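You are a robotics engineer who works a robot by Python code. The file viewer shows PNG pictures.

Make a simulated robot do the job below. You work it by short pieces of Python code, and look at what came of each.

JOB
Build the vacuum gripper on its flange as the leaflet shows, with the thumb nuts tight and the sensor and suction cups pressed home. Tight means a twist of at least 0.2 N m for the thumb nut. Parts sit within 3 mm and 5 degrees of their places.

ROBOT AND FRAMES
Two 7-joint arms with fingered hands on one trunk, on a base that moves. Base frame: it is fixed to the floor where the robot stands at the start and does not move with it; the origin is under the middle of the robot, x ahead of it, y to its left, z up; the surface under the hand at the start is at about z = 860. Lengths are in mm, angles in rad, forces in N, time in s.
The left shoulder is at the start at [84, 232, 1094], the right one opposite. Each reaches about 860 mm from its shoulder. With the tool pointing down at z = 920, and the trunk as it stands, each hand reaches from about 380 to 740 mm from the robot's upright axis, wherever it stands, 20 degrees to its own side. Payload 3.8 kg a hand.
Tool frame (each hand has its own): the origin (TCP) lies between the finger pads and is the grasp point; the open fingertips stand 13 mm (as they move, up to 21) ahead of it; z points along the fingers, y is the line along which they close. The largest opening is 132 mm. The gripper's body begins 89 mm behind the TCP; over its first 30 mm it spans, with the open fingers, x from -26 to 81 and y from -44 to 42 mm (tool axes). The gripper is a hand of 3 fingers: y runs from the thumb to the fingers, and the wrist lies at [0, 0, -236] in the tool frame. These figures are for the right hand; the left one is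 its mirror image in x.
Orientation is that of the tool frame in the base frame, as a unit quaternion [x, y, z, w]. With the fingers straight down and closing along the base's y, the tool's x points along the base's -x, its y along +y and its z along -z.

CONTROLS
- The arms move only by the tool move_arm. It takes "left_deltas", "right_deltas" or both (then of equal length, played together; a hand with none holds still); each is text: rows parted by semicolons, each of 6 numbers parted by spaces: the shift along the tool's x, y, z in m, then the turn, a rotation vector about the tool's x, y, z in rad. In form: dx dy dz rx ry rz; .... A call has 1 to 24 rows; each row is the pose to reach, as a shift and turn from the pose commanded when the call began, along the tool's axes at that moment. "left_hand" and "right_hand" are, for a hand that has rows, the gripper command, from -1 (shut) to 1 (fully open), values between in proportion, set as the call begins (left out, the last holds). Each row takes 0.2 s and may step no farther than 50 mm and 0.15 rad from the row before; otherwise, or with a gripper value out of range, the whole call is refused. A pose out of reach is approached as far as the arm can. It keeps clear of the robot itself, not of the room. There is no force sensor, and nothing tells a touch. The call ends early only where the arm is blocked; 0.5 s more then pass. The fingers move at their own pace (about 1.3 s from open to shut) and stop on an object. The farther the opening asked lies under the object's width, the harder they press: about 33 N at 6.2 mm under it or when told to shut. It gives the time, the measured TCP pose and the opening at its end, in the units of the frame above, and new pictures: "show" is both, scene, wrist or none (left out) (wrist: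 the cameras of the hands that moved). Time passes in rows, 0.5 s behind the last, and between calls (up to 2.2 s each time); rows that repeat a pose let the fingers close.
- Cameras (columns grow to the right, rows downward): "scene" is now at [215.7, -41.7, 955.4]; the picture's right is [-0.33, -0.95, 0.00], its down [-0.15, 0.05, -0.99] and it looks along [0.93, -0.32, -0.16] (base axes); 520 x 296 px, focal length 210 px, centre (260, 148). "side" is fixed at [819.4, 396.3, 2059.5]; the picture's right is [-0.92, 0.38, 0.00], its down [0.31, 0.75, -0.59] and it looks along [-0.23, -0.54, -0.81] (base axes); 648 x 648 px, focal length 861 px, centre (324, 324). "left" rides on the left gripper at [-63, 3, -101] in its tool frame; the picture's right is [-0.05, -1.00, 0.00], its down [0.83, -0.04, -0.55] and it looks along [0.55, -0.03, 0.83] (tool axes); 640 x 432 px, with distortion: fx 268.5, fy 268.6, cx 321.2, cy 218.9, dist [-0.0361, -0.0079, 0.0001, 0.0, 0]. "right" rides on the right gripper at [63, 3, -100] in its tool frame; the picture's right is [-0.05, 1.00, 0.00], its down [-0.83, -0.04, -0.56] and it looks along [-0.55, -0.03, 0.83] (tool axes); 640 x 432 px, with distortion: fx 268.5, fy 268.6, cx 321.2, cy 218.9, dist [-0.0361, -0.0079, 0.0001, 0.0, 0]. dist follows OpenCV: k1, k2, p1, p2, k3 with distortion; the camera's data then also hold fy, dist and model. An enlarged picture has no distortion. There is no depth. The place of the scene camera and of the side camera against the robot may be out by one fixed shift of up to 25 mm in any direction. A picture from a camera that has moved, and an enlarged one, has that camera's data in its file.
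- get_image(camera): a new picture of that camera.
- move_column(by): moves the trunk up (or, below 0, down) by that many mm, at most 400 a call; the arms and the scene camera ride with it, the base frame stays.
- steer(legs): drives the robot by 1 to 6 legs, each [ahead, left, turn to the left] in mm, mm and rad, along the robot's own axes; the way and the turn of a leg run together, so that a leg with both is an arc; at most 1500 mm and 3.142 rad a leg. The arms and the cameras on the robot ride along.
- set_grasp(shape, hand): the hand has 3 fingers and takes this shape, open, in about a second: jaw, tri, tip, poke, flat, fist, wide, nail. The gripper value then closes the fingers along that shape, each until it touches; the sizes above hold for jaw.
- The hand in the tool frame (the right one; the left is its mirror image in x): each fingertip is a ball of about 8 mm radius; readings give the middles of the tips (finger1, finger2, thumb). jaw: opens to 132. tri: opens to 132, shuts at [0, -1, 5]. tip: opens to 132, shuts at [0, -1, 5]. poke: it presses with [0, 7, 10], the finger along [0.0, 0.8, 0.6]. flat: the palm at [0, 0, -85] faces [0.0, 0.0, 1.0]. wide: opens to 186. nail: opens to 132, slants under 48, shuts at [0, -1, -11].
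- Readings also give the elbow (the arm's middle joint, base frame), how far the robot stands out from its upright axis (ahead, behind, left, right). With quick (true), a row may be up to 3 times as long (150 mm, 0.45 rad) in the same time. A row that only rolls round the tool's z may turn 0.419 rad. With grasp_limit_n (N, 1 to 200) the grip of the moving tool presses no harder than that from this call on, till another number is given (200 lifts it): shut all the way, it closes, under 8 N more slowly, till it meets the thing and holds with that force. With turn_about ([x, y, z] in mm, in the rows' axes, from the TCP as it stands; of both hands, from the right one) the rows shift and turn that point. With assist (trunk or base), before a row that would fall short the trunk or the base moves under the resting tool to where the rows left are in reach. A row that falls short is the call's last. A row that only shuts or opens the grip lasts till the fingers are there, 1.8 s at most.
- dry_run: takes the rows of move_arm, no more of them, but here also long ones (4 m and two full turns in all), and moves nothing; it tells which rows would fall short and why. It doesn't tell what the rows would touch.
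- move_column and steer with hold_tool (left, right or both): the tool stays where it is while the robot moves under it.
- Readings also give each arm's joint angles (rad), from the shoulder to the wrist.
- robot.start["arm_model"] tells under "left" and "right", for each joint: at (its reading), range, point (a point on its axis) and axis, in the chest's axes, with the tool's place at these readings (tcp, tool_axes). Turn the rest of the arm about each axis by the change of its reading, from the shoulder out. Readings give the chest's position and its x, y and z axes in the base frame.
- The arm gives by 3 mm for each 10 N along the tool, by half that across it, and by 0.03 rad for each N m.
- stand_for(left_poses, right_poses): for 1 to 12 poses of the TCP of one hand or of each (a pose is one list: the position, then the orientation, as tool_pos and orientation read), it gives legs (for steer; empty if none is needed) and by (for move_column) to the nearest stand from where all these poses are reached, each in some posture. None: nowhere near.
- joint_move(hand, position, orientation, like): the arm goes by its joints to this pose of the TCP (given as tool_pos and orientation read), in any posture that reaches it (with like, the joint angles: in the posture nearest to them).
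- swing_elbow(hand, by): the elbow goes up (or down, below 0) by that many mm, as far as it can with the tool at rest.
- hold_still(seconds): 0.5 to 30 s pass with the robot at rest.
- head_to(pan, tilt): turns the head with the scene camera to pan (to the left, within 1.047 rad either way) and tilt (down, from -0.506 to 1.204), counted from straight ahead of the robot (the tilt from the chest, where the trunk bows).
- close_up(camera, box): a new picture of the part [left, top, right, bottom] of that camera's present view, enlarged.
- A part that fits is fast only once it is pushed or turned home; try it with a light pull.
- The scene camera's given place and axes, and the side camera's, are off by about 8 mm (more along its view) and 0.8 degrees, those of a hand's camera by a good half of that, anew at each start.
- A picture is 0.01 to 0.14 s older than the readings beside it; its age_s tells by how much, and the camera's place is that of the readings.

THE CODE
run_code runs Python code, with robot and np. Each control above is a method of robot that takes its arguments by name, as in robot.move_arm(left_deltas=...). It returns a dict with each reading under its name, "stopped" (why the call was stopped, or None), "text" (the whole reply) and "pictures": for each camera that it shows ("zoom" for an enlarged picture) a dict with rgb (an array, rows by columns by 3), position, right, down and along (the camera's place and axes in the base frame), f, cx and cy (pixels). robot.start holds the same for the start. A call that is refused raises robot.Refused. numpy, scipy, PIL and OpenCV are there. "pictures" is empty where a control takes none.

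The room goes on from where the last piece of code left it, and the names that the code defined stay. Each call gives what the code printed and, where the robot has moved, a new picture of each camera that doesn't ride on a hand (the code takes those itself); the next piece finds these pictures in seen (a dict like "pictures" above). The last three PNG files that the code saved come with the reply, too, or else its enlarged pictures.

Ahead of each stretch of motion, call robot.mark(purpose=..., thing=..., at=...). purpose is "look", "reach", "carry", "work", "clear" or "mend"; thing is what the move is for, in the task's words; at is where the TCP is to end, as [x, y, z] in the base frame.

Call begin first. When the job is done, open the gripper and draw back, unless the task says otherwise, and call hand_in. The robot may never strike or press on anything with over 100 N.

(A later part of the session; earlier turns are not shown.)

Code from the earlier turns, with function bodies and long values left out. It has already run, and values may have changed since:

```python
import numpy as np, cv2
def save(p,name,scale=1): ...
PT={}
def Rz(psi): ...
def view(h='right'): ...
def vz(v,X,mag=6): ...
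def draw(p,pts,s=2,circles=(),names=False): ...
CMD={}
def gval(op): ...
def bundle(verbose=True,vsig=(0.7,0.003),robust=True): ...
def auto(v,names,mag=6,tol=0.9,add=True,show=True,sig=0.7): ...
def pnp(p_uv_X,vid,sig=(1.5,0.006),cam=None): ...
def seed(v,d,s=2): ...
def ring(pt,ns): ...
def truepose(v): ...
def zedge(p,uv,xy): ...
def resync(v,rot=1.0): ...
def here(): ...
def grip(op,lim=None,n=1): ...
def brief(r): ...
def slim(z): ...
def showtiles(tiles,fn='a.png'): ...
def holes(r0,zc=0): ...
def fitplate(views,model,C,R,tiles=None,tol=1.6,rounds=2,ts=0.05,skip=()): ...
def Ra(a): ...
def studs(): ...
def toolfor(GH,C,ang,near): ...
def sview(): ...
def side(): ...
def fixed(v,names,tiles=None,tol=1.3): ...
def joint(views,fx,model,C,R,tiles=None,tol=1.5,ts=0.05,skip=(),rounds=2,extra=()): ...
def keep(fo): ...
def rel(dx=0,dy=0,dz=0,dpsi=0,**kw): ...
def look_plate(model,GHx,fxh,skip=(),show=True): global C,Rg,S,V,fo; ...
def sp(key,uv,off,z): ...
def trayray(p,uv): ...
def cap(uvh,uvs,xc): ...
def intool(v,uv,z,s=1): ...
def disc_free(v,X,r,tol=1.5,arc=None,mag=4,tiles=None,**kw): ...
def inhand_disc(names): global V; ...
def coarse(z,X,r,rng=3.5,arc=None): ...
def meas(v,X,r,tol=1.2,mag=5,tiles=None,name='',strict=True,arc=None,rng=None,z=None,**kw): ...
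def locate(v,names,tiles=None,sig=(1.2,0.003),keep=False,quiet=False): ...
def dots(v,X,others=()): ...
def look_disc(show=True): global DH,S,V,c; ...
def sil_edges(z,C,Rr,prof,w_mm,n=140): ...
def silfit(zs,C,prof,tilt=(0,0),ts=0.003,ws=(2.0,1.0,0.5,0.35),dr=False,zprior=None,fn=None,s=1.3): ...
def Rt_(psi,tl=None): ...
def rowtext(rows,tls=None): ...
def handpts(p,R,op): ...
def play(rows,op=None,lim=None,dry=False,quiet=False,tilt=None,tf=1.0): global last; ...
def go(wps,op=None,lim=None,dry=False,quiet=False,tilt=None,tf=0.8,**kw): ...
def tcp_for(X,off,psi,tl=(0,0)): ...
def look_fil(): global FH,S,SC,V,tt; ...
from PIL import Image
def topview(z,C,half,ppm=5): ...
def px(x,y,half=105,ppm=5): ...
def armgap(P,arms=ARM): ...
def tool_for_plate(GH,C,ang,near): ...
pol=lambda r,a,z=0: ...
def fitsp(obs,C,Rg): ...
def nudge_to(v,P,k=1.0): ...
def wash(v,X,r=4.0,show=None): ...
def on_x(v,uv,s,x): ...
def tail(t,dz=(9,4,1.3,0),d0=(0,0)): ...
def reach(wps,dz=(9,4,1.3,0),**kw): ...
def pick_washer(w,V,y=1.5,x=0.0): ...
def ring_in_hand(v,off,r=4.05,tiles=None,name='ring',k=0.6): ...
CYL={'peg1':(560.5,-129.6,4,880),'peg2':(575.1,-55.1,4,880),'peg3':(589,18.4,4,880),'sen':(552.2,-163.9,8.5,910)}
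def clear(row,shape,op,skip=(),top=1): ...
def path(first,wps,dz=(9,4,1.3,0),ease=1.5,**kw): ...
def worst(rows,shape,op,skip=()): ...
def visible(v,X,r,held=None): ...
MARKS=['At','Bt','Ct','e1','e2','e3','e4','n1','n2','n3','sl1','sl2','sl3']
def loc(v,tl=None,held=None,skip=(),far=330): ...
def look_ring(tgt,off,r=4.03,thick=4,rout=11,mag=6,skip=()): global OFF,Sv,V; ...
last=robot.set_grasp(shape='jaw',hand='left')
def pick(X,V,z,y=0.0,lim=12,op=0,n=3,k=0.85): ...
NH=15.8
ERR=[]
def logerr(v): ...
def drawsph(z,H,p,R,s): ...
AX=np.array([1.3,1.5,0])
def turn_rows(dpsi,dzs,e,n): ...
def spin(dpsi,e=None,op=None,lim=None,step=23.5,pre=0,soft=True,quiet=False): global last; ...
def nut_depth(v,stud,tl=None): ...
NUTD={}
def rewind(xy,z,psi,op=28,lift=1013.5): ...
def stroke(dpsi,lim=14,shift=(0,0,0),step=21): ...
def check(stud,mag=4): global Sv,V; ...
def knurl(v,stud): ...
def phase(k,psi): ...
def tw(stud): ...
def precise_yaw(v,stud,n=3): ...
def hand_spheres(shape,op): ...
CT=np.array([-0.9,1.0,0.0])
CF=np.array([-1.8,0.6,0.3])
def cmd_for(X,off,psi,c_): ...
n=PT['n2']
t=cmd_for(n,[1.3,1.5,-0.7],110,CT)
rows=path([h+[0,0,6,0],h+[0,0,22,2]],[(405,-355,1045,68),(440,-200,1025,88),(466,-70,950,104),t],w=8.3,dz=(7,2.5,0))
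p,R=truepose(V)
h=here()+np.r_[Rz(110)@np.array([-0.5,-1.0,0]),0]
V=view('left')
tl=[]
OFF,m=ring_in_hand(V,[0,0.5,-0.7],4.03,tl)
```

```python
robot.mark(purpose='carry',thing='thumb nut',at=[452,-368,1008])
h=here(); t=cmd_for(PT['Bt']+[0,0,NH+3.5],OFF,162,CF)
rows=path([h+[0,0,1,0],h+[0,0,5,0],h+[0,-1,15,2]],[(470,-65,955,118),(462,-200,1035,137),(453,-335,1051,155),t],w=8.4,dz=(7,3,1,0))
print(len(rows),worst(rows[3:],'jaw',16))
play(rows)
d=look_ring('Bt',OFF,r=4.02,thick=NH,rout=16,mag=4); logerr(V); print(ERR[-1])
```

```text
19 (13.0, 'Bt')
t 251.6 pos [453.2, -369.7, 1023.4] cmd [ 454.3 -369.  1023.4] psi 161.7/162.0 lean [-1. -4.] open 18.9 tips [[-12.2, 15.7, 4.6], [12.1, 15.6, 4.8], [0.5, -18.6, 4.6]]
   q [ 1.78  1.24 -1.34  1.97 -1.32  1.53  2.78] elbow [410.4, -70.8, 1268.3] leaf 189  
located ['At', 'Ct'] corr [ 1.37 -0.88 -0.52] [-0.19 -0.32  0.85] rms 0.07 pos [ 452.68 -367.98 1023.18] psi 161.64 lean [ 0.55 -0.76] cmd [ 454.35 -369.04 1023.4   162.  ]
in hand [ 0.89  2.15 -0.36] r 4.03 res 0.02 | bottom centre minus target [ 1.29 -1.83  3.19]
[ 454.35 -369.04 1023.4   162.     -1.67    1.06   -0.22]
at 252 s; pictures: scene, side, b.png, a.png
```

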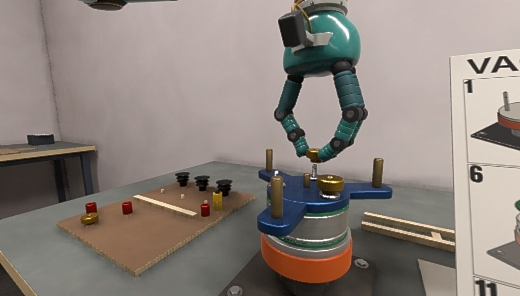

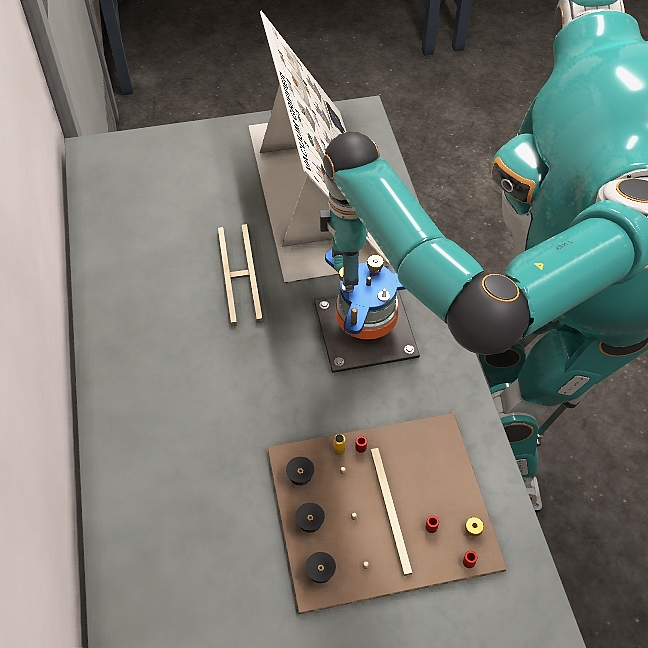

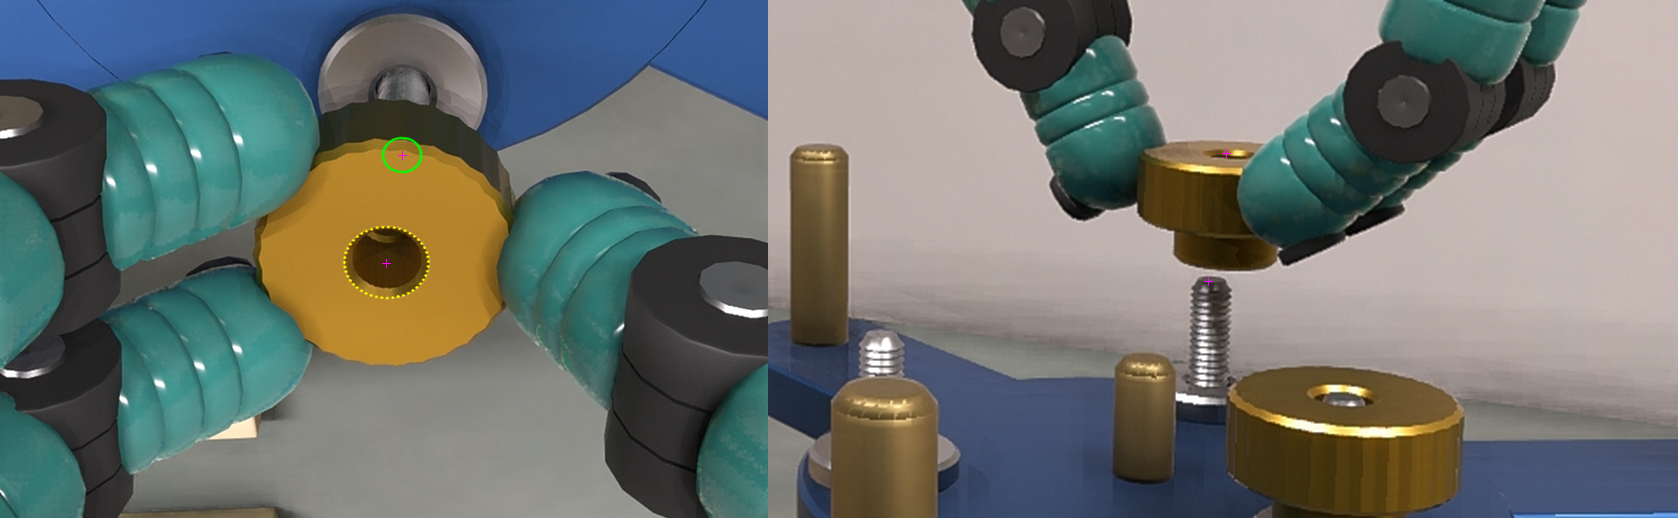

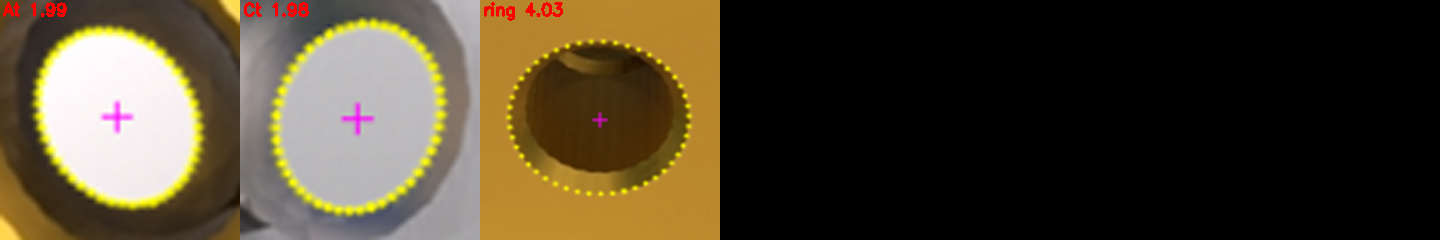

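```python
h=here(); c=np.r_[-d[:2]*0.75,0,0]
play([h+c*0.7+[0,0,-0.5,0],h+c+[0,0,-1.4,0],h+c+[0,0,-2.5,0]])
d=look_ring('Bt',OFF,r=4.02,thick=NH,rout=16,mag=4); logerr(V)
```

```text
t 252.5 pos [452.0, -368.8, 1022.2] cmd [ 453.4 -367.7 1020.9] psi 161.7/162.0 lean [-1. -4.] open 18.6 tips [[-12.2, 15.7, 4.6], [12.1, 15.6, 4.8], [0.5, -18.6, 4.6]]
   q [ 1.78  1.24 -1.34  1.97 -1.33  1.52  2.78] elbow [413.0, -74.0, 1265.2] leaf 188  
located ['At', 'Ct', 'sl1'] corr [ 0.39 -0.28 -0.34] [-1.61  1.14 -0.73] rms 0.10 pos [ 451.49 -367.01 1020.19] psi 161.65 lean [-2.16 -2.47] cmd [ 453.38 -367.67 1020.9   162.  ]
in hand [ 0.51  2.1  -0.84] r 4.05 res 0.02 | bottom centre minus target [-0.23 -0.69  0.69]
at 253 s; pictures: scene, side, b.png, a.png
```

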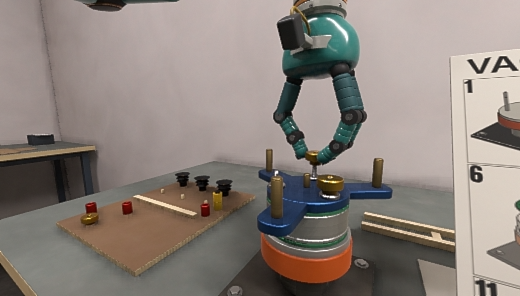

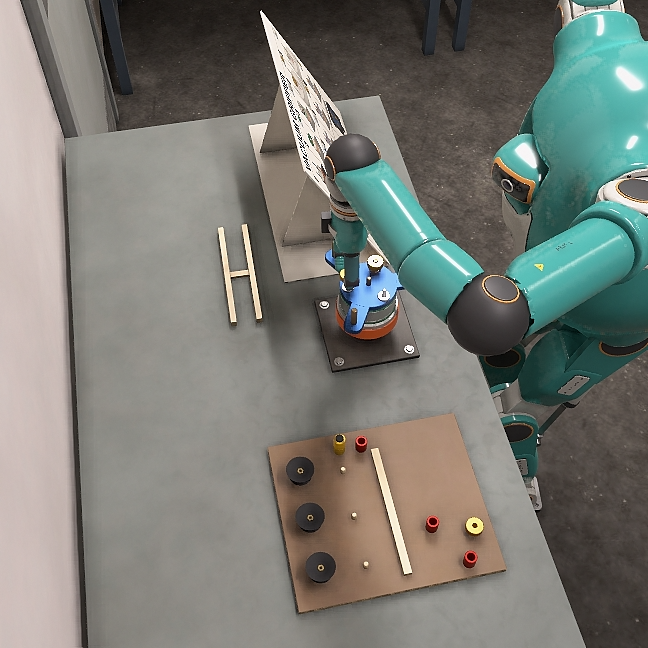

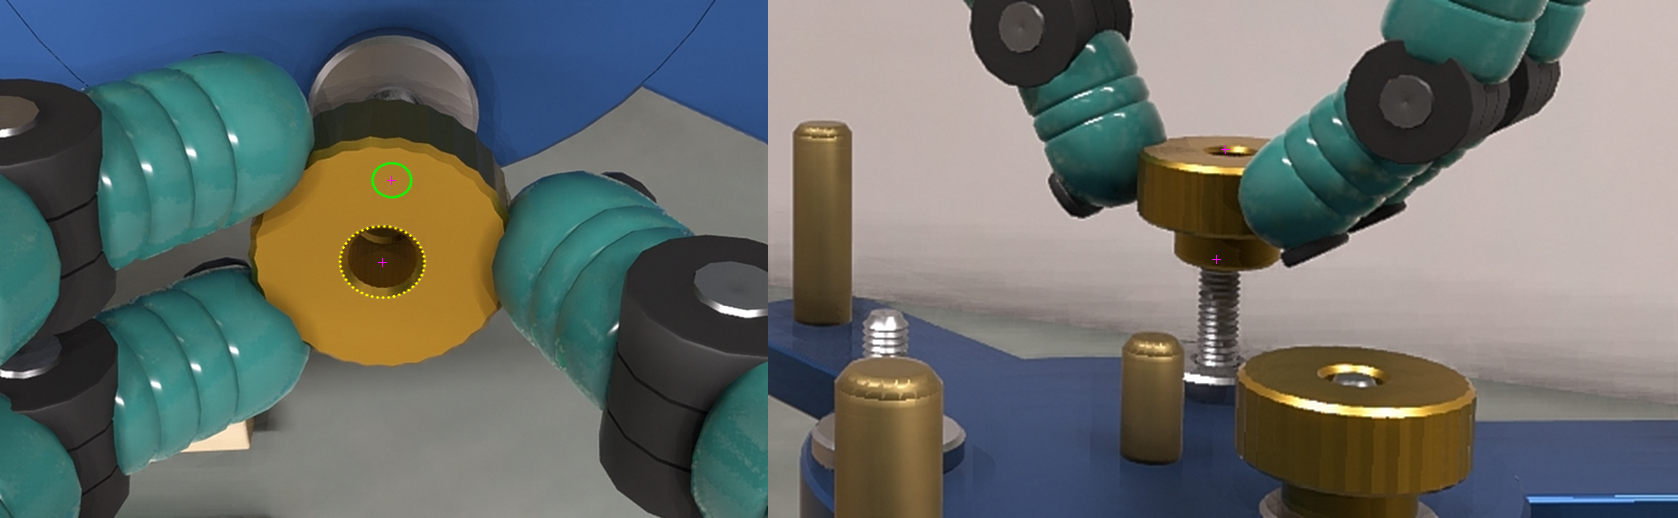

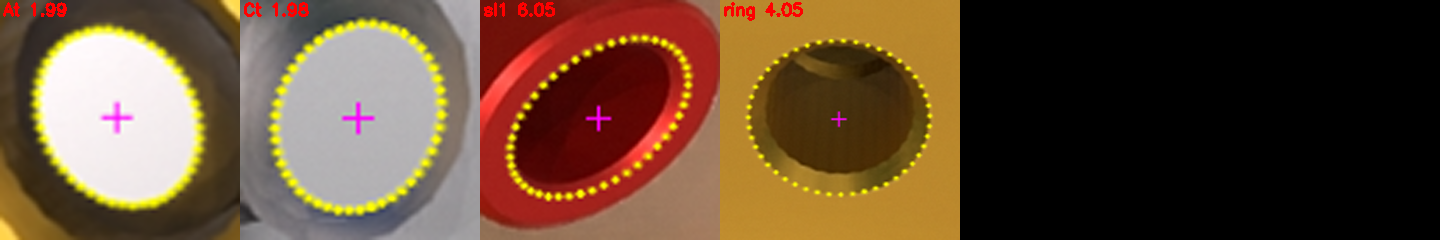

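```python
def start_nut(stud,c,end):
    global d
    h=here(); c=np.r_[c,0,0]; z0=d[2]
    play([h+c+[0,0,-z,0] for z in(0.3,1.4,2.9,4.5)],quiet=True)
    d=look_ring(stud,OFF,r=4.03,thick=NH,rout=16,mag=4)
    assert d[2]<z0-3.3,'did not slide on'
    h=here(); dz=-11.7-d[2]-1.2; c=np.r_[-d[:2]*0.4,0,0]
    play([h+c+[0,0,dz*s,0] for s in(0.25,0.6,0.87,1)],quiet=True)
    robot.mark(purpose='work',thing='thumb nut',at=[float(x) for x in CMD['p'].round()])
    spin(end-CMD['psi'],(OFF-AX)[:2]*0.8,step=20)
    NUTD[stud]=3.0; check(stud)
start_nut('Bt',[0.1,0.7],-164)
```

```text
located ['At', 'Ct', 'sl1'] corr [ 0.16 -0.9  -0.07] [-0.94  0.51 -0.55] rms 0.06 pos [ 451.21 -365.46 1016.56] psi 161.64 lean [-1.97 -2.81] cmd [ 453.48 -366.97 1016.4   162.  ]
in hand [ 0.44  2.11 -0.97] r 4.04 res 0.02 | bottom centre minus target [-0.59  0.87 -2.82]
t 259.0 pos [450.5, -366.7, 1008.7] cmd [ 453.4 -366.9 1006.3] psi -163.9/-164.0 lean [-3. -5.] open 19.7 tips [[-12.2, 15.6, 5.7], [11.8, 16.0, 3.9], [-0.3, -18.1, 2.9]]
   q [ 1.52  1.18 -1.07  1.98 -1.44  1.66 -2.87] elbow [419.1, -70.3, 1211.2] leaf 181  
located ['At', 'Ct'] corr [-0.41 -0.81  0.08] [ 0.05  0.02 -0.35] rms 0.04 pos [ 449.82 -366.6  1006.89] psi -163.95 lean [-3.07 -4.34] cmd [ 453.44 -366.91 1006.33 -164.  ]
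stud in tool [1.16 2.27 2.34] depth 3.21 err [-3.62  0.31  0.57]
at 259 s; pictures: scene, side, a.png, b.png
```

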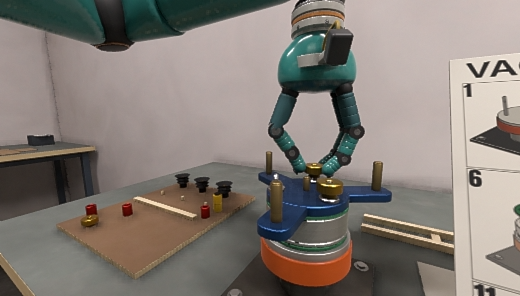

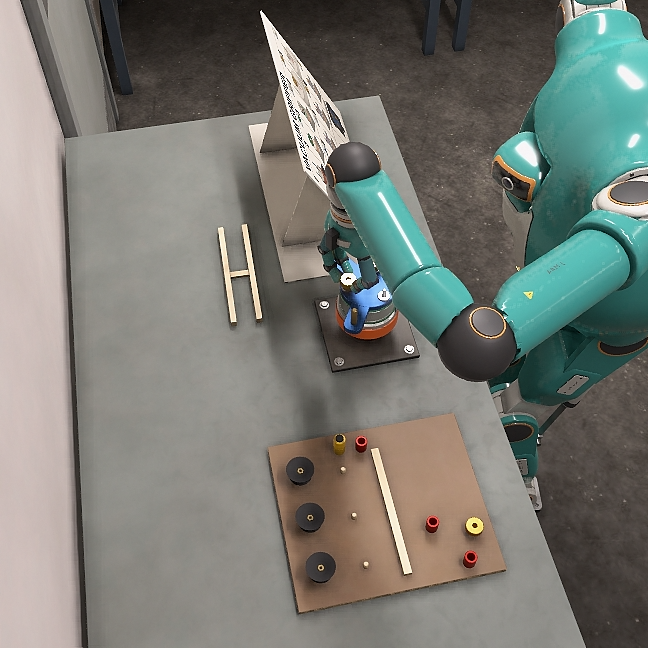

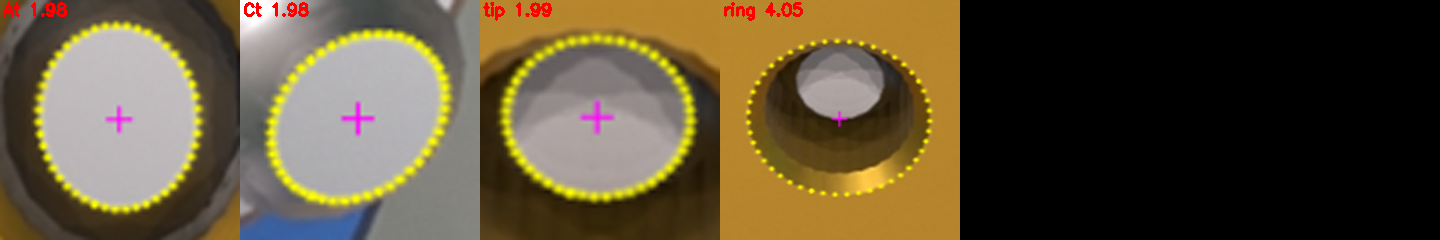

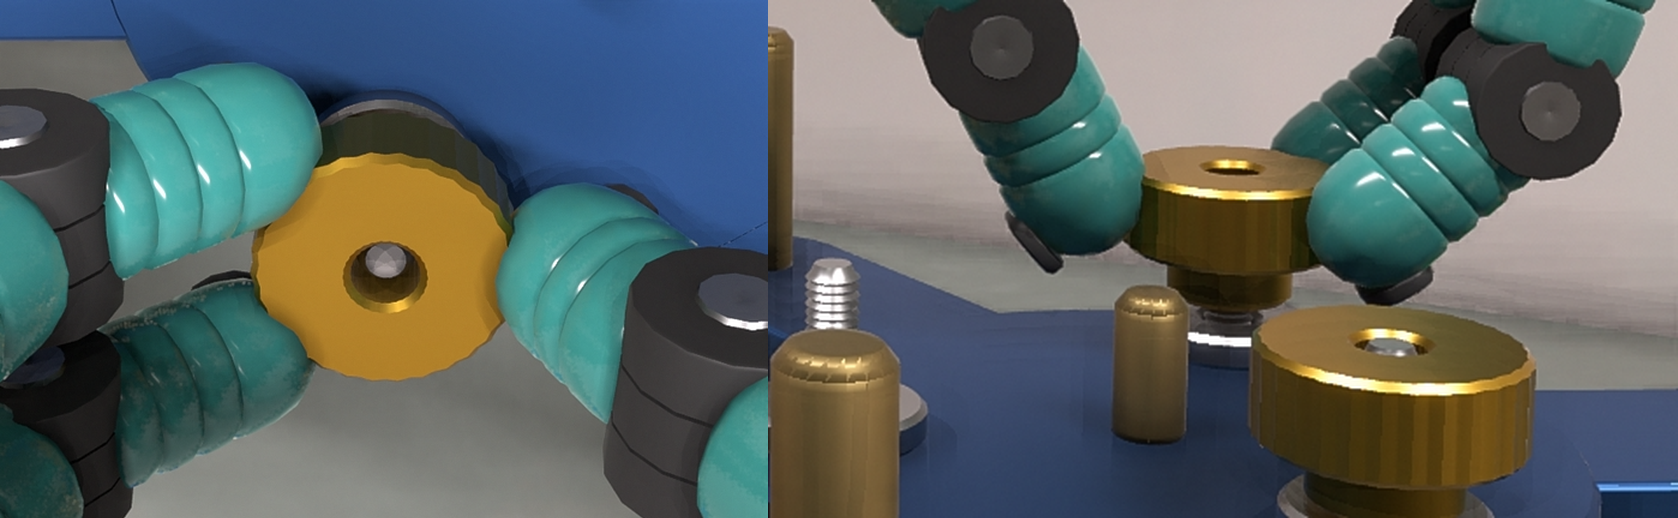

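```python
XYB=PT['Bt'][:2]-np.array([-1.8,0.3])
for k in range(3):
    dep=NUTD['Bt']
    rewind(XYB,1004.55+dep-0.4,166,op=29); stroke(-330,lim=14,step=22); NUTD['Bt']=dep-0.92; check('Bt')
    assert abs(NUTD['Bt']-(dep-0.917))<0.15
```

```text
t 263.8 pos [453.2, -369.2, 1007.9] cmd [ 453.4 -368.8 1007.4] psi 165.7/166.0 lean [-4. -1.] open 28.0 tips [[-11.7, 22.3, 6.3], [11.5, 21.7, 4.6], [0.2, -24.1, 4.5]]
   q [ 1.76  1.23 -1.38  1.97 -1.35  1.49  2.85] elbow [411.1, -75.0, 1263.6] leaf 180  
t 268.4 pos [451.9, -367.1, 1008.0] cmd [ 453.4 -368.8 1007.4] psi -164.3/-164.0 lean [1. 4.] open 15.8 tips [[-12.4, 15.8, 4.4], [11.8, 14.9, 5.0], [0.0, -18.3, 4.1]]
   q [ 1.55  1.18 -1.09  1.97 -1.44  1.66 -2.87] elbow [417.8, -74.2, 1214.0] leaf 177  
located ['At', 'Ct'] corr [ 0.78 -0.58 -0.63] [-0.23 -0.17  1.21] rms 0.08 pos [ 451.08 -366.86 1006.5 ] psi -164.21 lean [0.57 5.94] cmd [ 453.35 -368.77 1007.36 -164.  ]
stud in tool [0.   1.69 1.94] depth 2.29 err [-2.27  1.92 -0.85]
t 273.4 pos [451.0, -369.8, 1006.9] cmd [ 453.4 -368.8 1006.4] psi 166.0/166.0 lean [0. 2.] open 28.3 tips [[-12.0, 23.2, 6.3], [12.1, 22.3, 4.3], [-0.4, -24.2, 4.3]]
   q [ 1.79  1.23 -1.41  1.98 -1.35  1.48  2.86] elbow [412.2, -75.1, 1264.1] leaf 177  
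t 278.0 pos [451.0, -369.7, 1006.5] cmd [ 453.4 -368.8 1006.4] psi -164.4/-164.0 lean [-2.  2.] open 14.7 tips [[-11.6, 13.2, 5.9], [12.1, 15.2, 5.2], [-0.4, -18.5, 4.6]]
   q [ 1.57  1.18 -1.11  1.98 -1.43  1.64 -2.88] elbow [420.3, -72.9, 1218.8] leaf 177  
located ['At', 'Ct'] corr [1.57 0.31 0.02] [-0.17  0.03  2.07] rms 0.15 pos [ 449.53 -367.71 1005.4 ] psi -164.24 lean [-4.25  1.47] cmd [ 453.35 -368.77 1006.44 -164.  ]
stud in tool [1.74 1.28 0.83] depth 1.40 err [-3.82  1.06 -1.04]
t 283.0 pos [451.7, -369.9, 1006.7] cmd [ 453.4 -368.8 1005.5] psi 166.1/166.0 lean [-0. -2.] open 28.8 tips [[-11.5, 22.2, 5.4], [11.6, 21.3, 5.6], [-0.9, -24.3, 3.3]]
   q [ 1.79  1.23 -1.42  1.98 -1.34  1.46  2.85] elbow [409.2, -74.1, 1266.9] leaf 177  
t 288.2 pos [451.9, -369.4, 1006.2] cmd [ 453.4 -368.8 1005.5] psi -164.0/-164.0 lean [0. 0.] open 17.0 tips [[-12.1, 14.4, 4.9], [12.3, 13.8, 4.9], [0.4, -20.0, 3.9]]
   q [ 1.58  1.19 -1.14  1.98 -1.42  1.62 -2.87] elbow [421.1, -71.6, 1224.6] leaf 177  
located ['At', 'Ct'] corr [ 0.06  0.12 -0.  ] [ 0.1  -0.02 -1.87] rms 0.12 pos [ 451.1  -367.24 1004.45] psi -164.07 lean [-1.02  1.23] cmd [ 453.35 -368.77 1005.55 -164.  ]
stud in tool [ 0.1   1.3  -0.11] depth 0.49 err [-2.25  1.53 -1.1 ]
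at 288 s; pictures: scene, side, a.png, b.png
```

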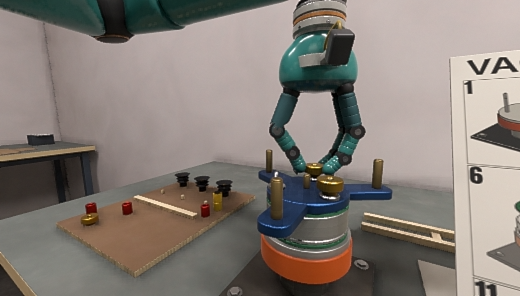

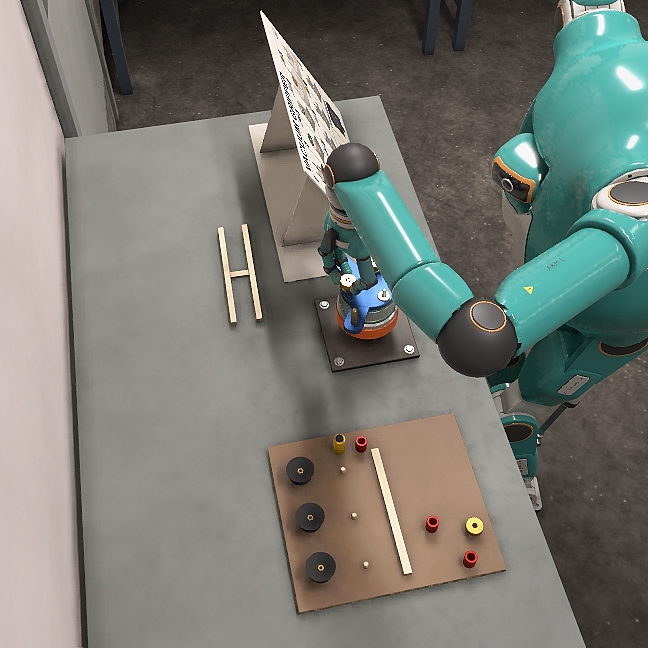

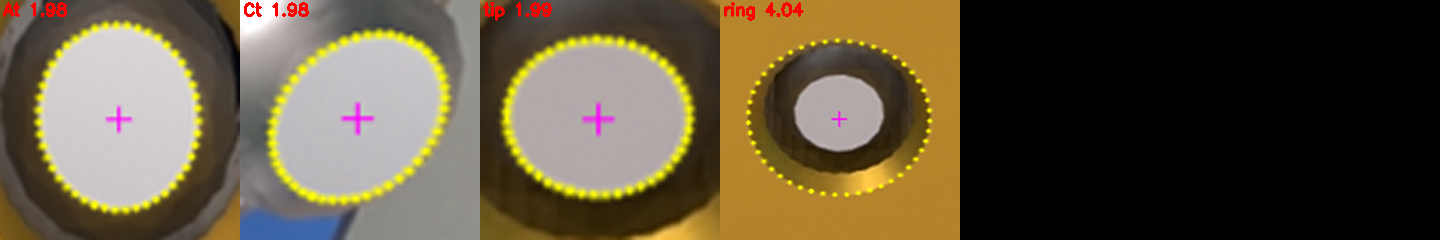

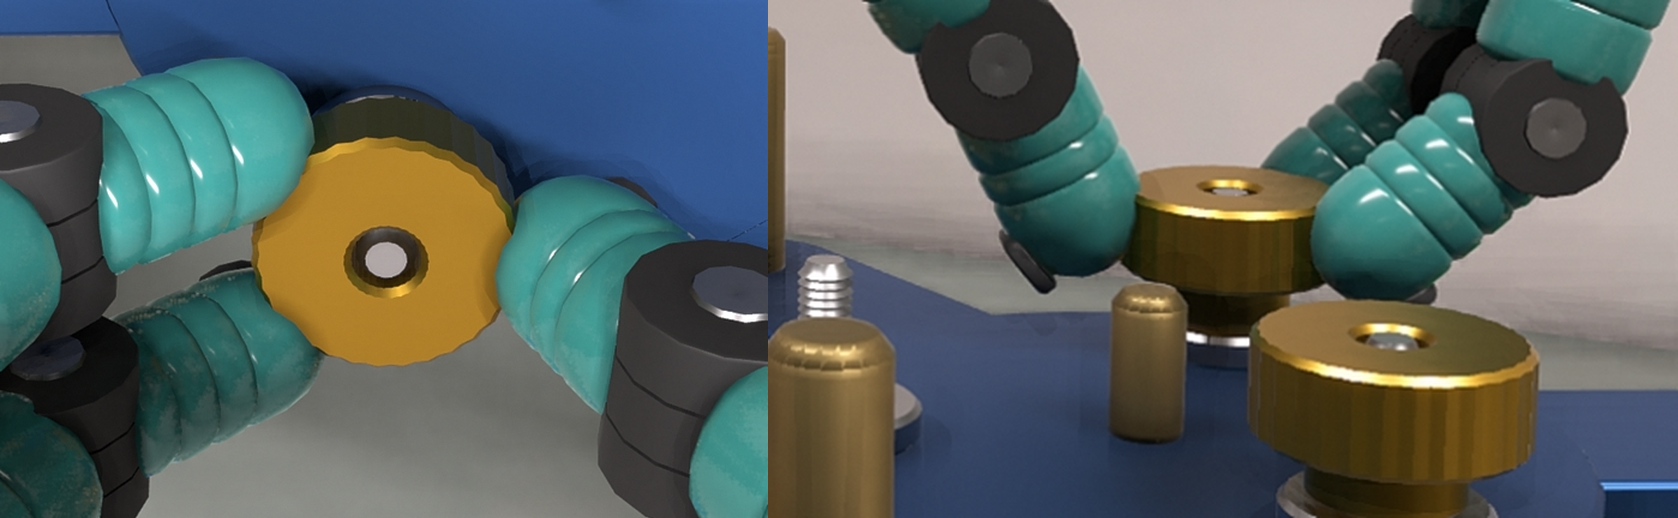

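```python
def final_stroke(stud,dpsi,lim=200):
    h=here(); a=plan_=np.cumsum(np.r_[10,np.full(int((abs(dpsi)-40)//20),20.0),14,8,4,2.5,1.5]); a=a*abs(dpsi)/a[-1]
    assert np.diff(a).max()<24
    play([h,h]+[h+[0,0,0,-x] for x in a],op=0,lim=lim); check(stud); tw(stud)
rewind(XYB,1004.9,166,op=29); check('Bt'); tw('Bt')
final_stroke('Bt',-192)
```

```text
t 293.6 pos [452.1, -370.1, 1007.0] cmd [ 453.4 -368.8 1004.9] psi 166.0/166.0 lean [ 0. -0.] open 29.0 tips [[-12.2, 21.9, 4.7], [12.0, 23.4, 4.6], [0.0, -23.8, 3.4]]
   q [ 1.84  1.24 -1.47  1.98 -1.33  1.44  2.85] elbow [410.1, -75.2, 1275.1] leaf 177  
located ['At', 'Ct', 'sl1'] corr [ 1.15 -0.82 -0.34] [1.06 0.69 0.26] rms 0.14 pos [ 451.78 -367.4  1005.28] psi 165.88 lean [0.01 0.77] cmd [ 453.35 -368.77 1004.9   166.  ]
stud in tool [0.04 1.09 0.73] depth 0.48 err [-1.57  1.37  0.38]
knurl 8.2 (amp 2.2) hand lag -0.12
t 297.4 pos [450.5, -369.1, 1005.5] cmd [ 453.4 -368.8 1004.9] psi -26.1/-26.0 lean [-4.  1.] open 17.3 tips [[-11.7, 14.9, 4.5], [12.5, 13.1, 4.9], [0.2, -18.0, 3.4]]
   q [ 1.68  1.22 -1.27  1.98 -1.38  1.55 -0.47] elbow [417.7, -72.0, 1245.9] leaf 177  
located ['Ct', 'e1', 'e2', 'sl1'] corr [-0.77 -1.14 -0.05] [-1.47 -0.21  1.59] rms 0.15 pos [ 451.19 -369.73 1003.97] psi -25.92 lean [-1.99 -1.34] cmd [ 453.35 -368.77 1004.9   -26.  ]
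stud in tool [ 0.23  1.29 -0.59] depth 0.10 err [-2.16 -0.96 -0.93]
knurl 2.5 (amp 1.6) hand lag 0.08
at 297 s; pictures: scene, side, a.png, b.png, c.png
```

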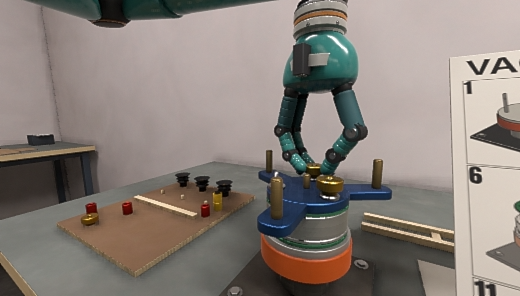

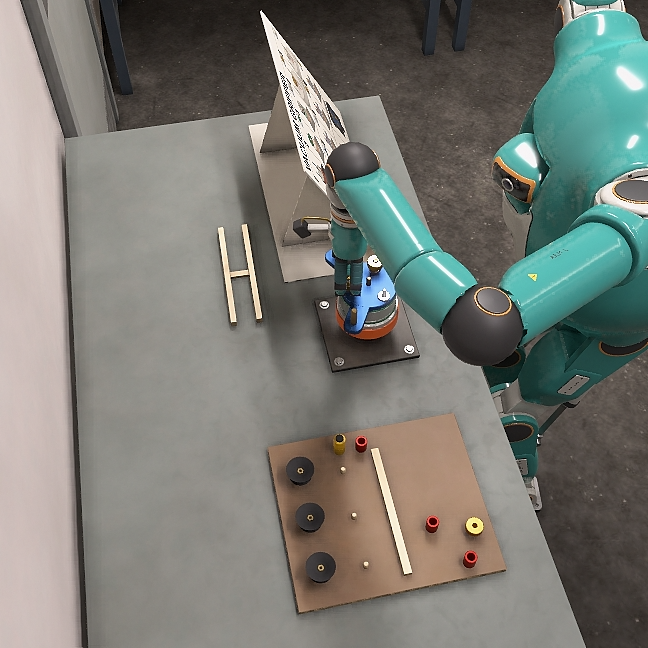

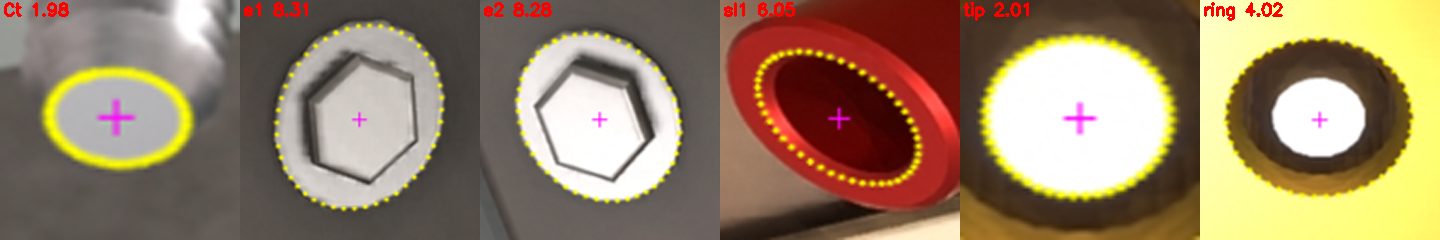

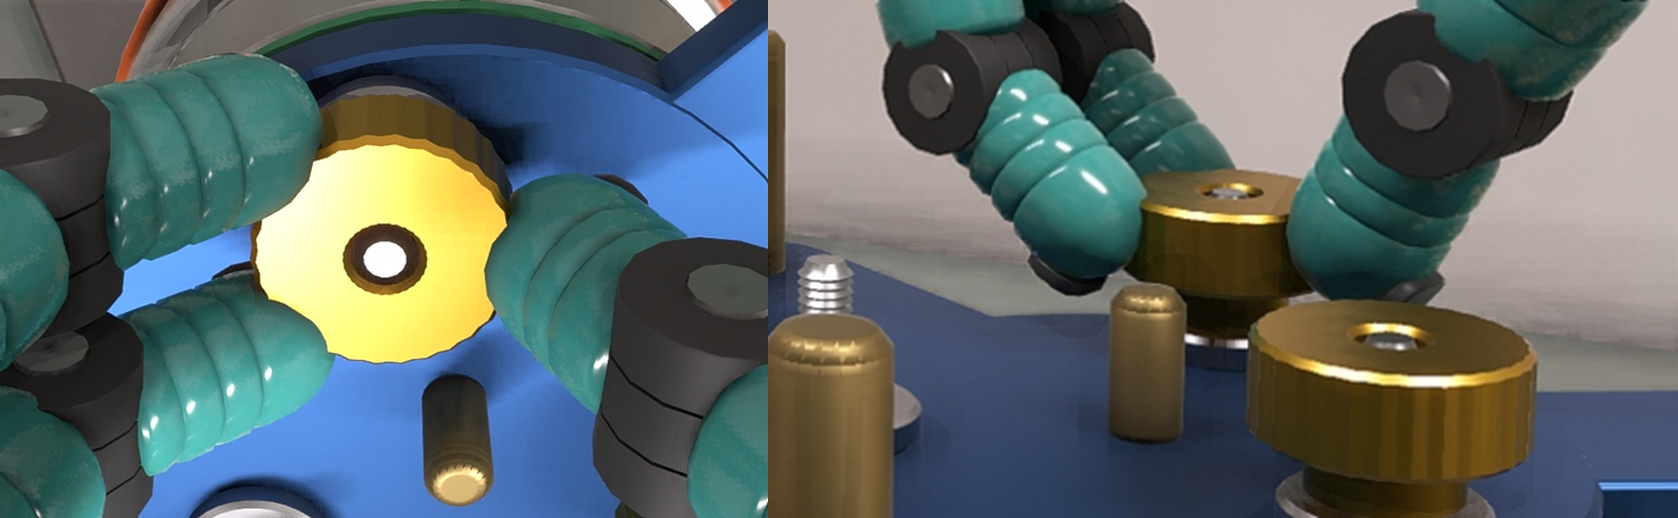

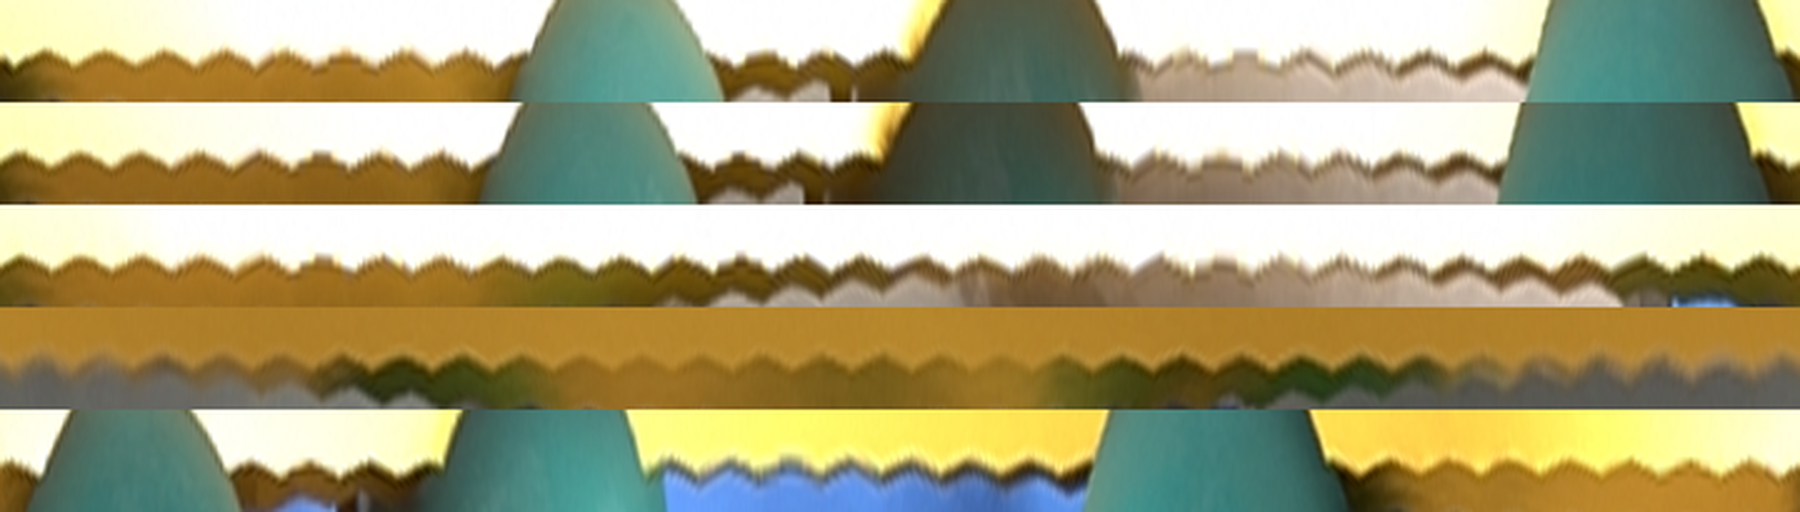

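```python
h=here(); play([h+[0,0,0,-a] for a in(3,6,8)]); check('Bt'); tw('Bt')
```

```text
t 298.2 pos [450.4, -368.9, 1005.7] cmd [ 453.4 -368.8 1004.9] psi -34.0/-34.0 lean [-1.  2.] open 17.3 tips [[-11.7, 14.9, 4.5], [12.5, 13.1, 4.9], [0.2, -18.0, 3.4]]
   q [ 1.68  1.21 -1.26  1.98 -1.39  1.56 -0.61] elbow [418.7, -71.8, 1242.6] leaf 177  
located ['Ct', 'e1', 'e2', 'sl1'] corr [ 1.03 -0.59 -0.85] [-1.52 -1.61  2.47] rms 0.24 pos [ 450.92 -369.58 1004.09] psi -33.96 lean [-2.7   2.39] cmd [ 453.35 -368.77 1004.9   -34.  ]
stud in tool [ 0.1   1.27 -0.47] depth 0.07 err [-2.43 -0.81 -0.81]
knurl 6.9 (amp 1.4) hand lag 0.04
at 298 s; pictures: scene, side, a.png, b.png, c.png
```

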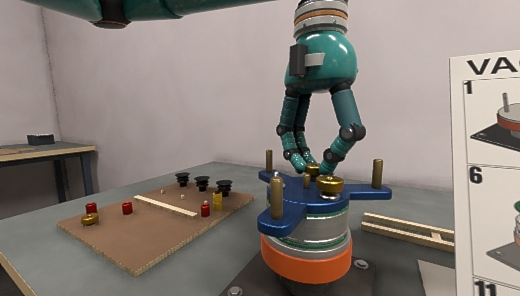

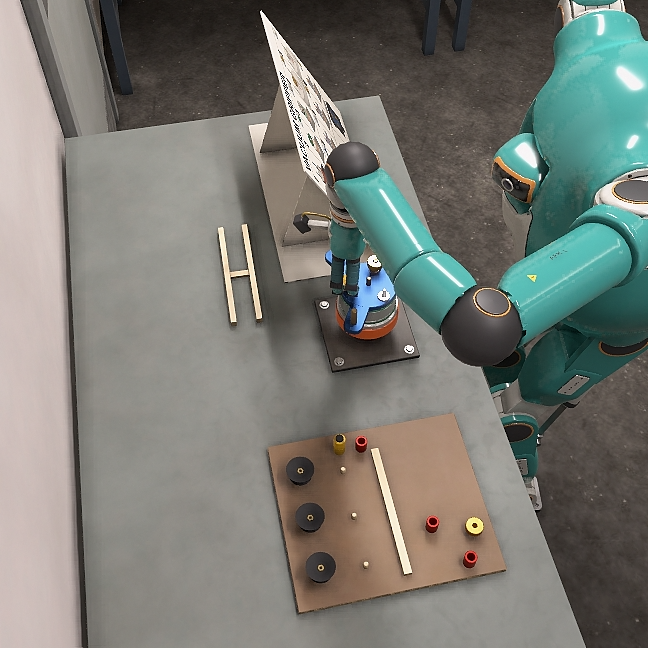

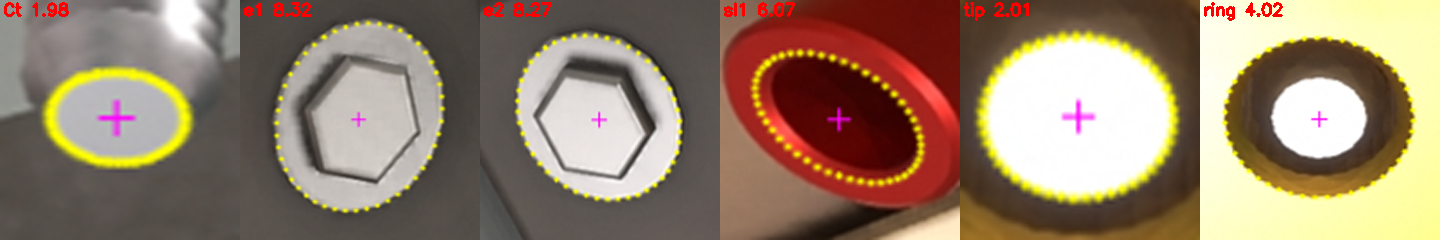

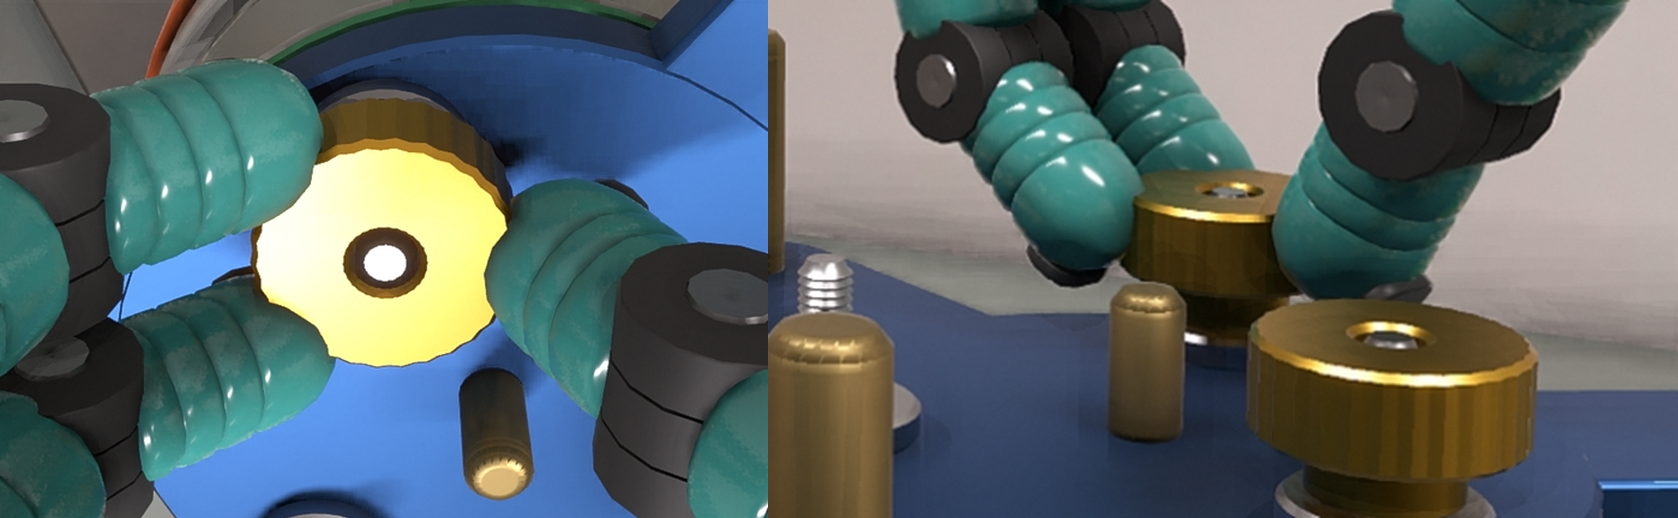

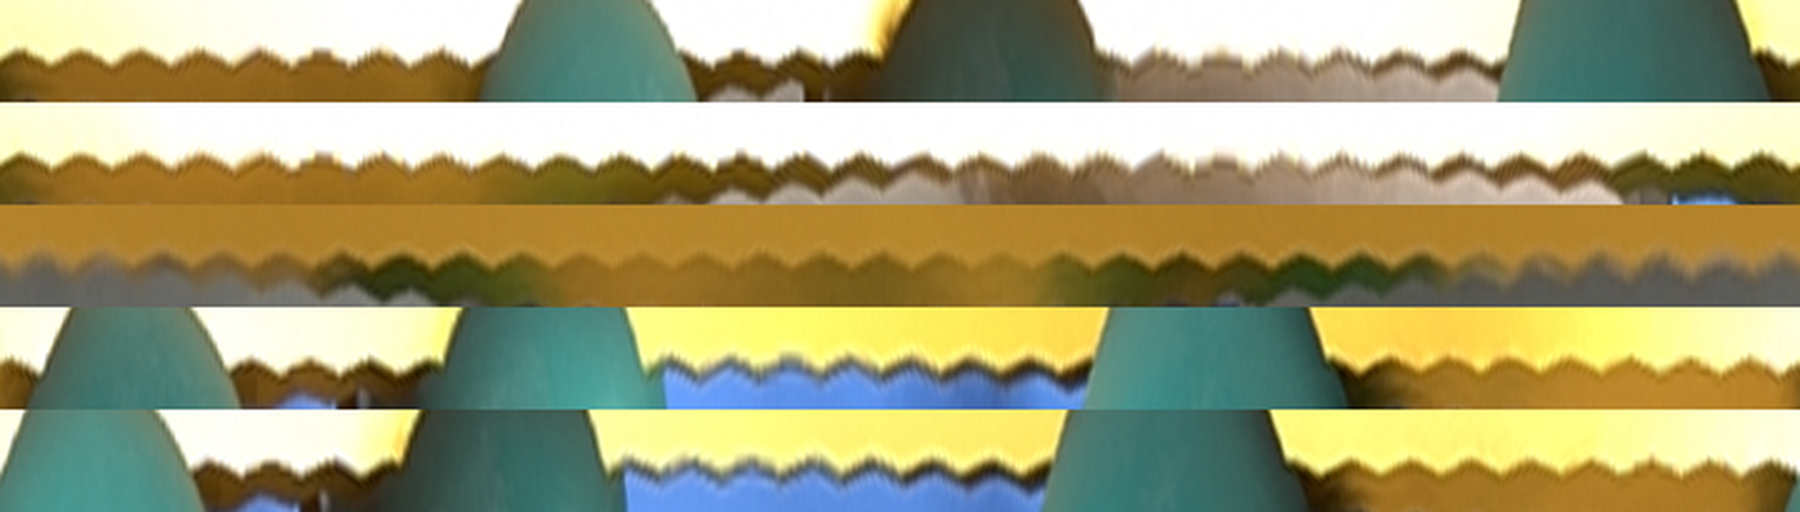

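```python
h=here(); play([h+[0,0,0,-a] for a in(8,18,28,35,39,42)]); check('Bt'); tw('Bt'); print(last['left_joint angles'])
```

```text
t 299.6 pos [449.7, -366.4, 1004.5] cmd [ 453.4 -368.8 1004.9] psi -75.7/-76.0 lean [-2.  7.] open 17.1 tips [[-11.4, 15.9, 4.9], [12.2, 10.4, 4.7], [0.2, -18.0, 3.4]]
   q [ 1.64  1.21 -1.23  1.98 -1.4   1.57 -1.34] elbow [417.7, -69.9, 1236.7] leaf 178  
located ['At', 'Ct', 'e1', 'e4'] corr [0.53 0.38 0.03] [ 0.91 -0.92  1.82] rms 0.12 pos [ 449.99 -366.63 1003.7 ] psi -75.76 lean [-2.57  4.6 ] cmd [ 453.35 -368.77 1004.9   -76.  ]
stud in tool [-2.16  1.06 -0.87] depth 0.02 err [-3.36  2.14 -1.2 ]
knurl 3.0 (amp 2.5) hand lag 0.24
[1.642, 1.211, -1.225, 1.983, -1.4, 1.573, -1.34]
at 300 s; pictures: scene, side, a.png, b.png, c.png
```

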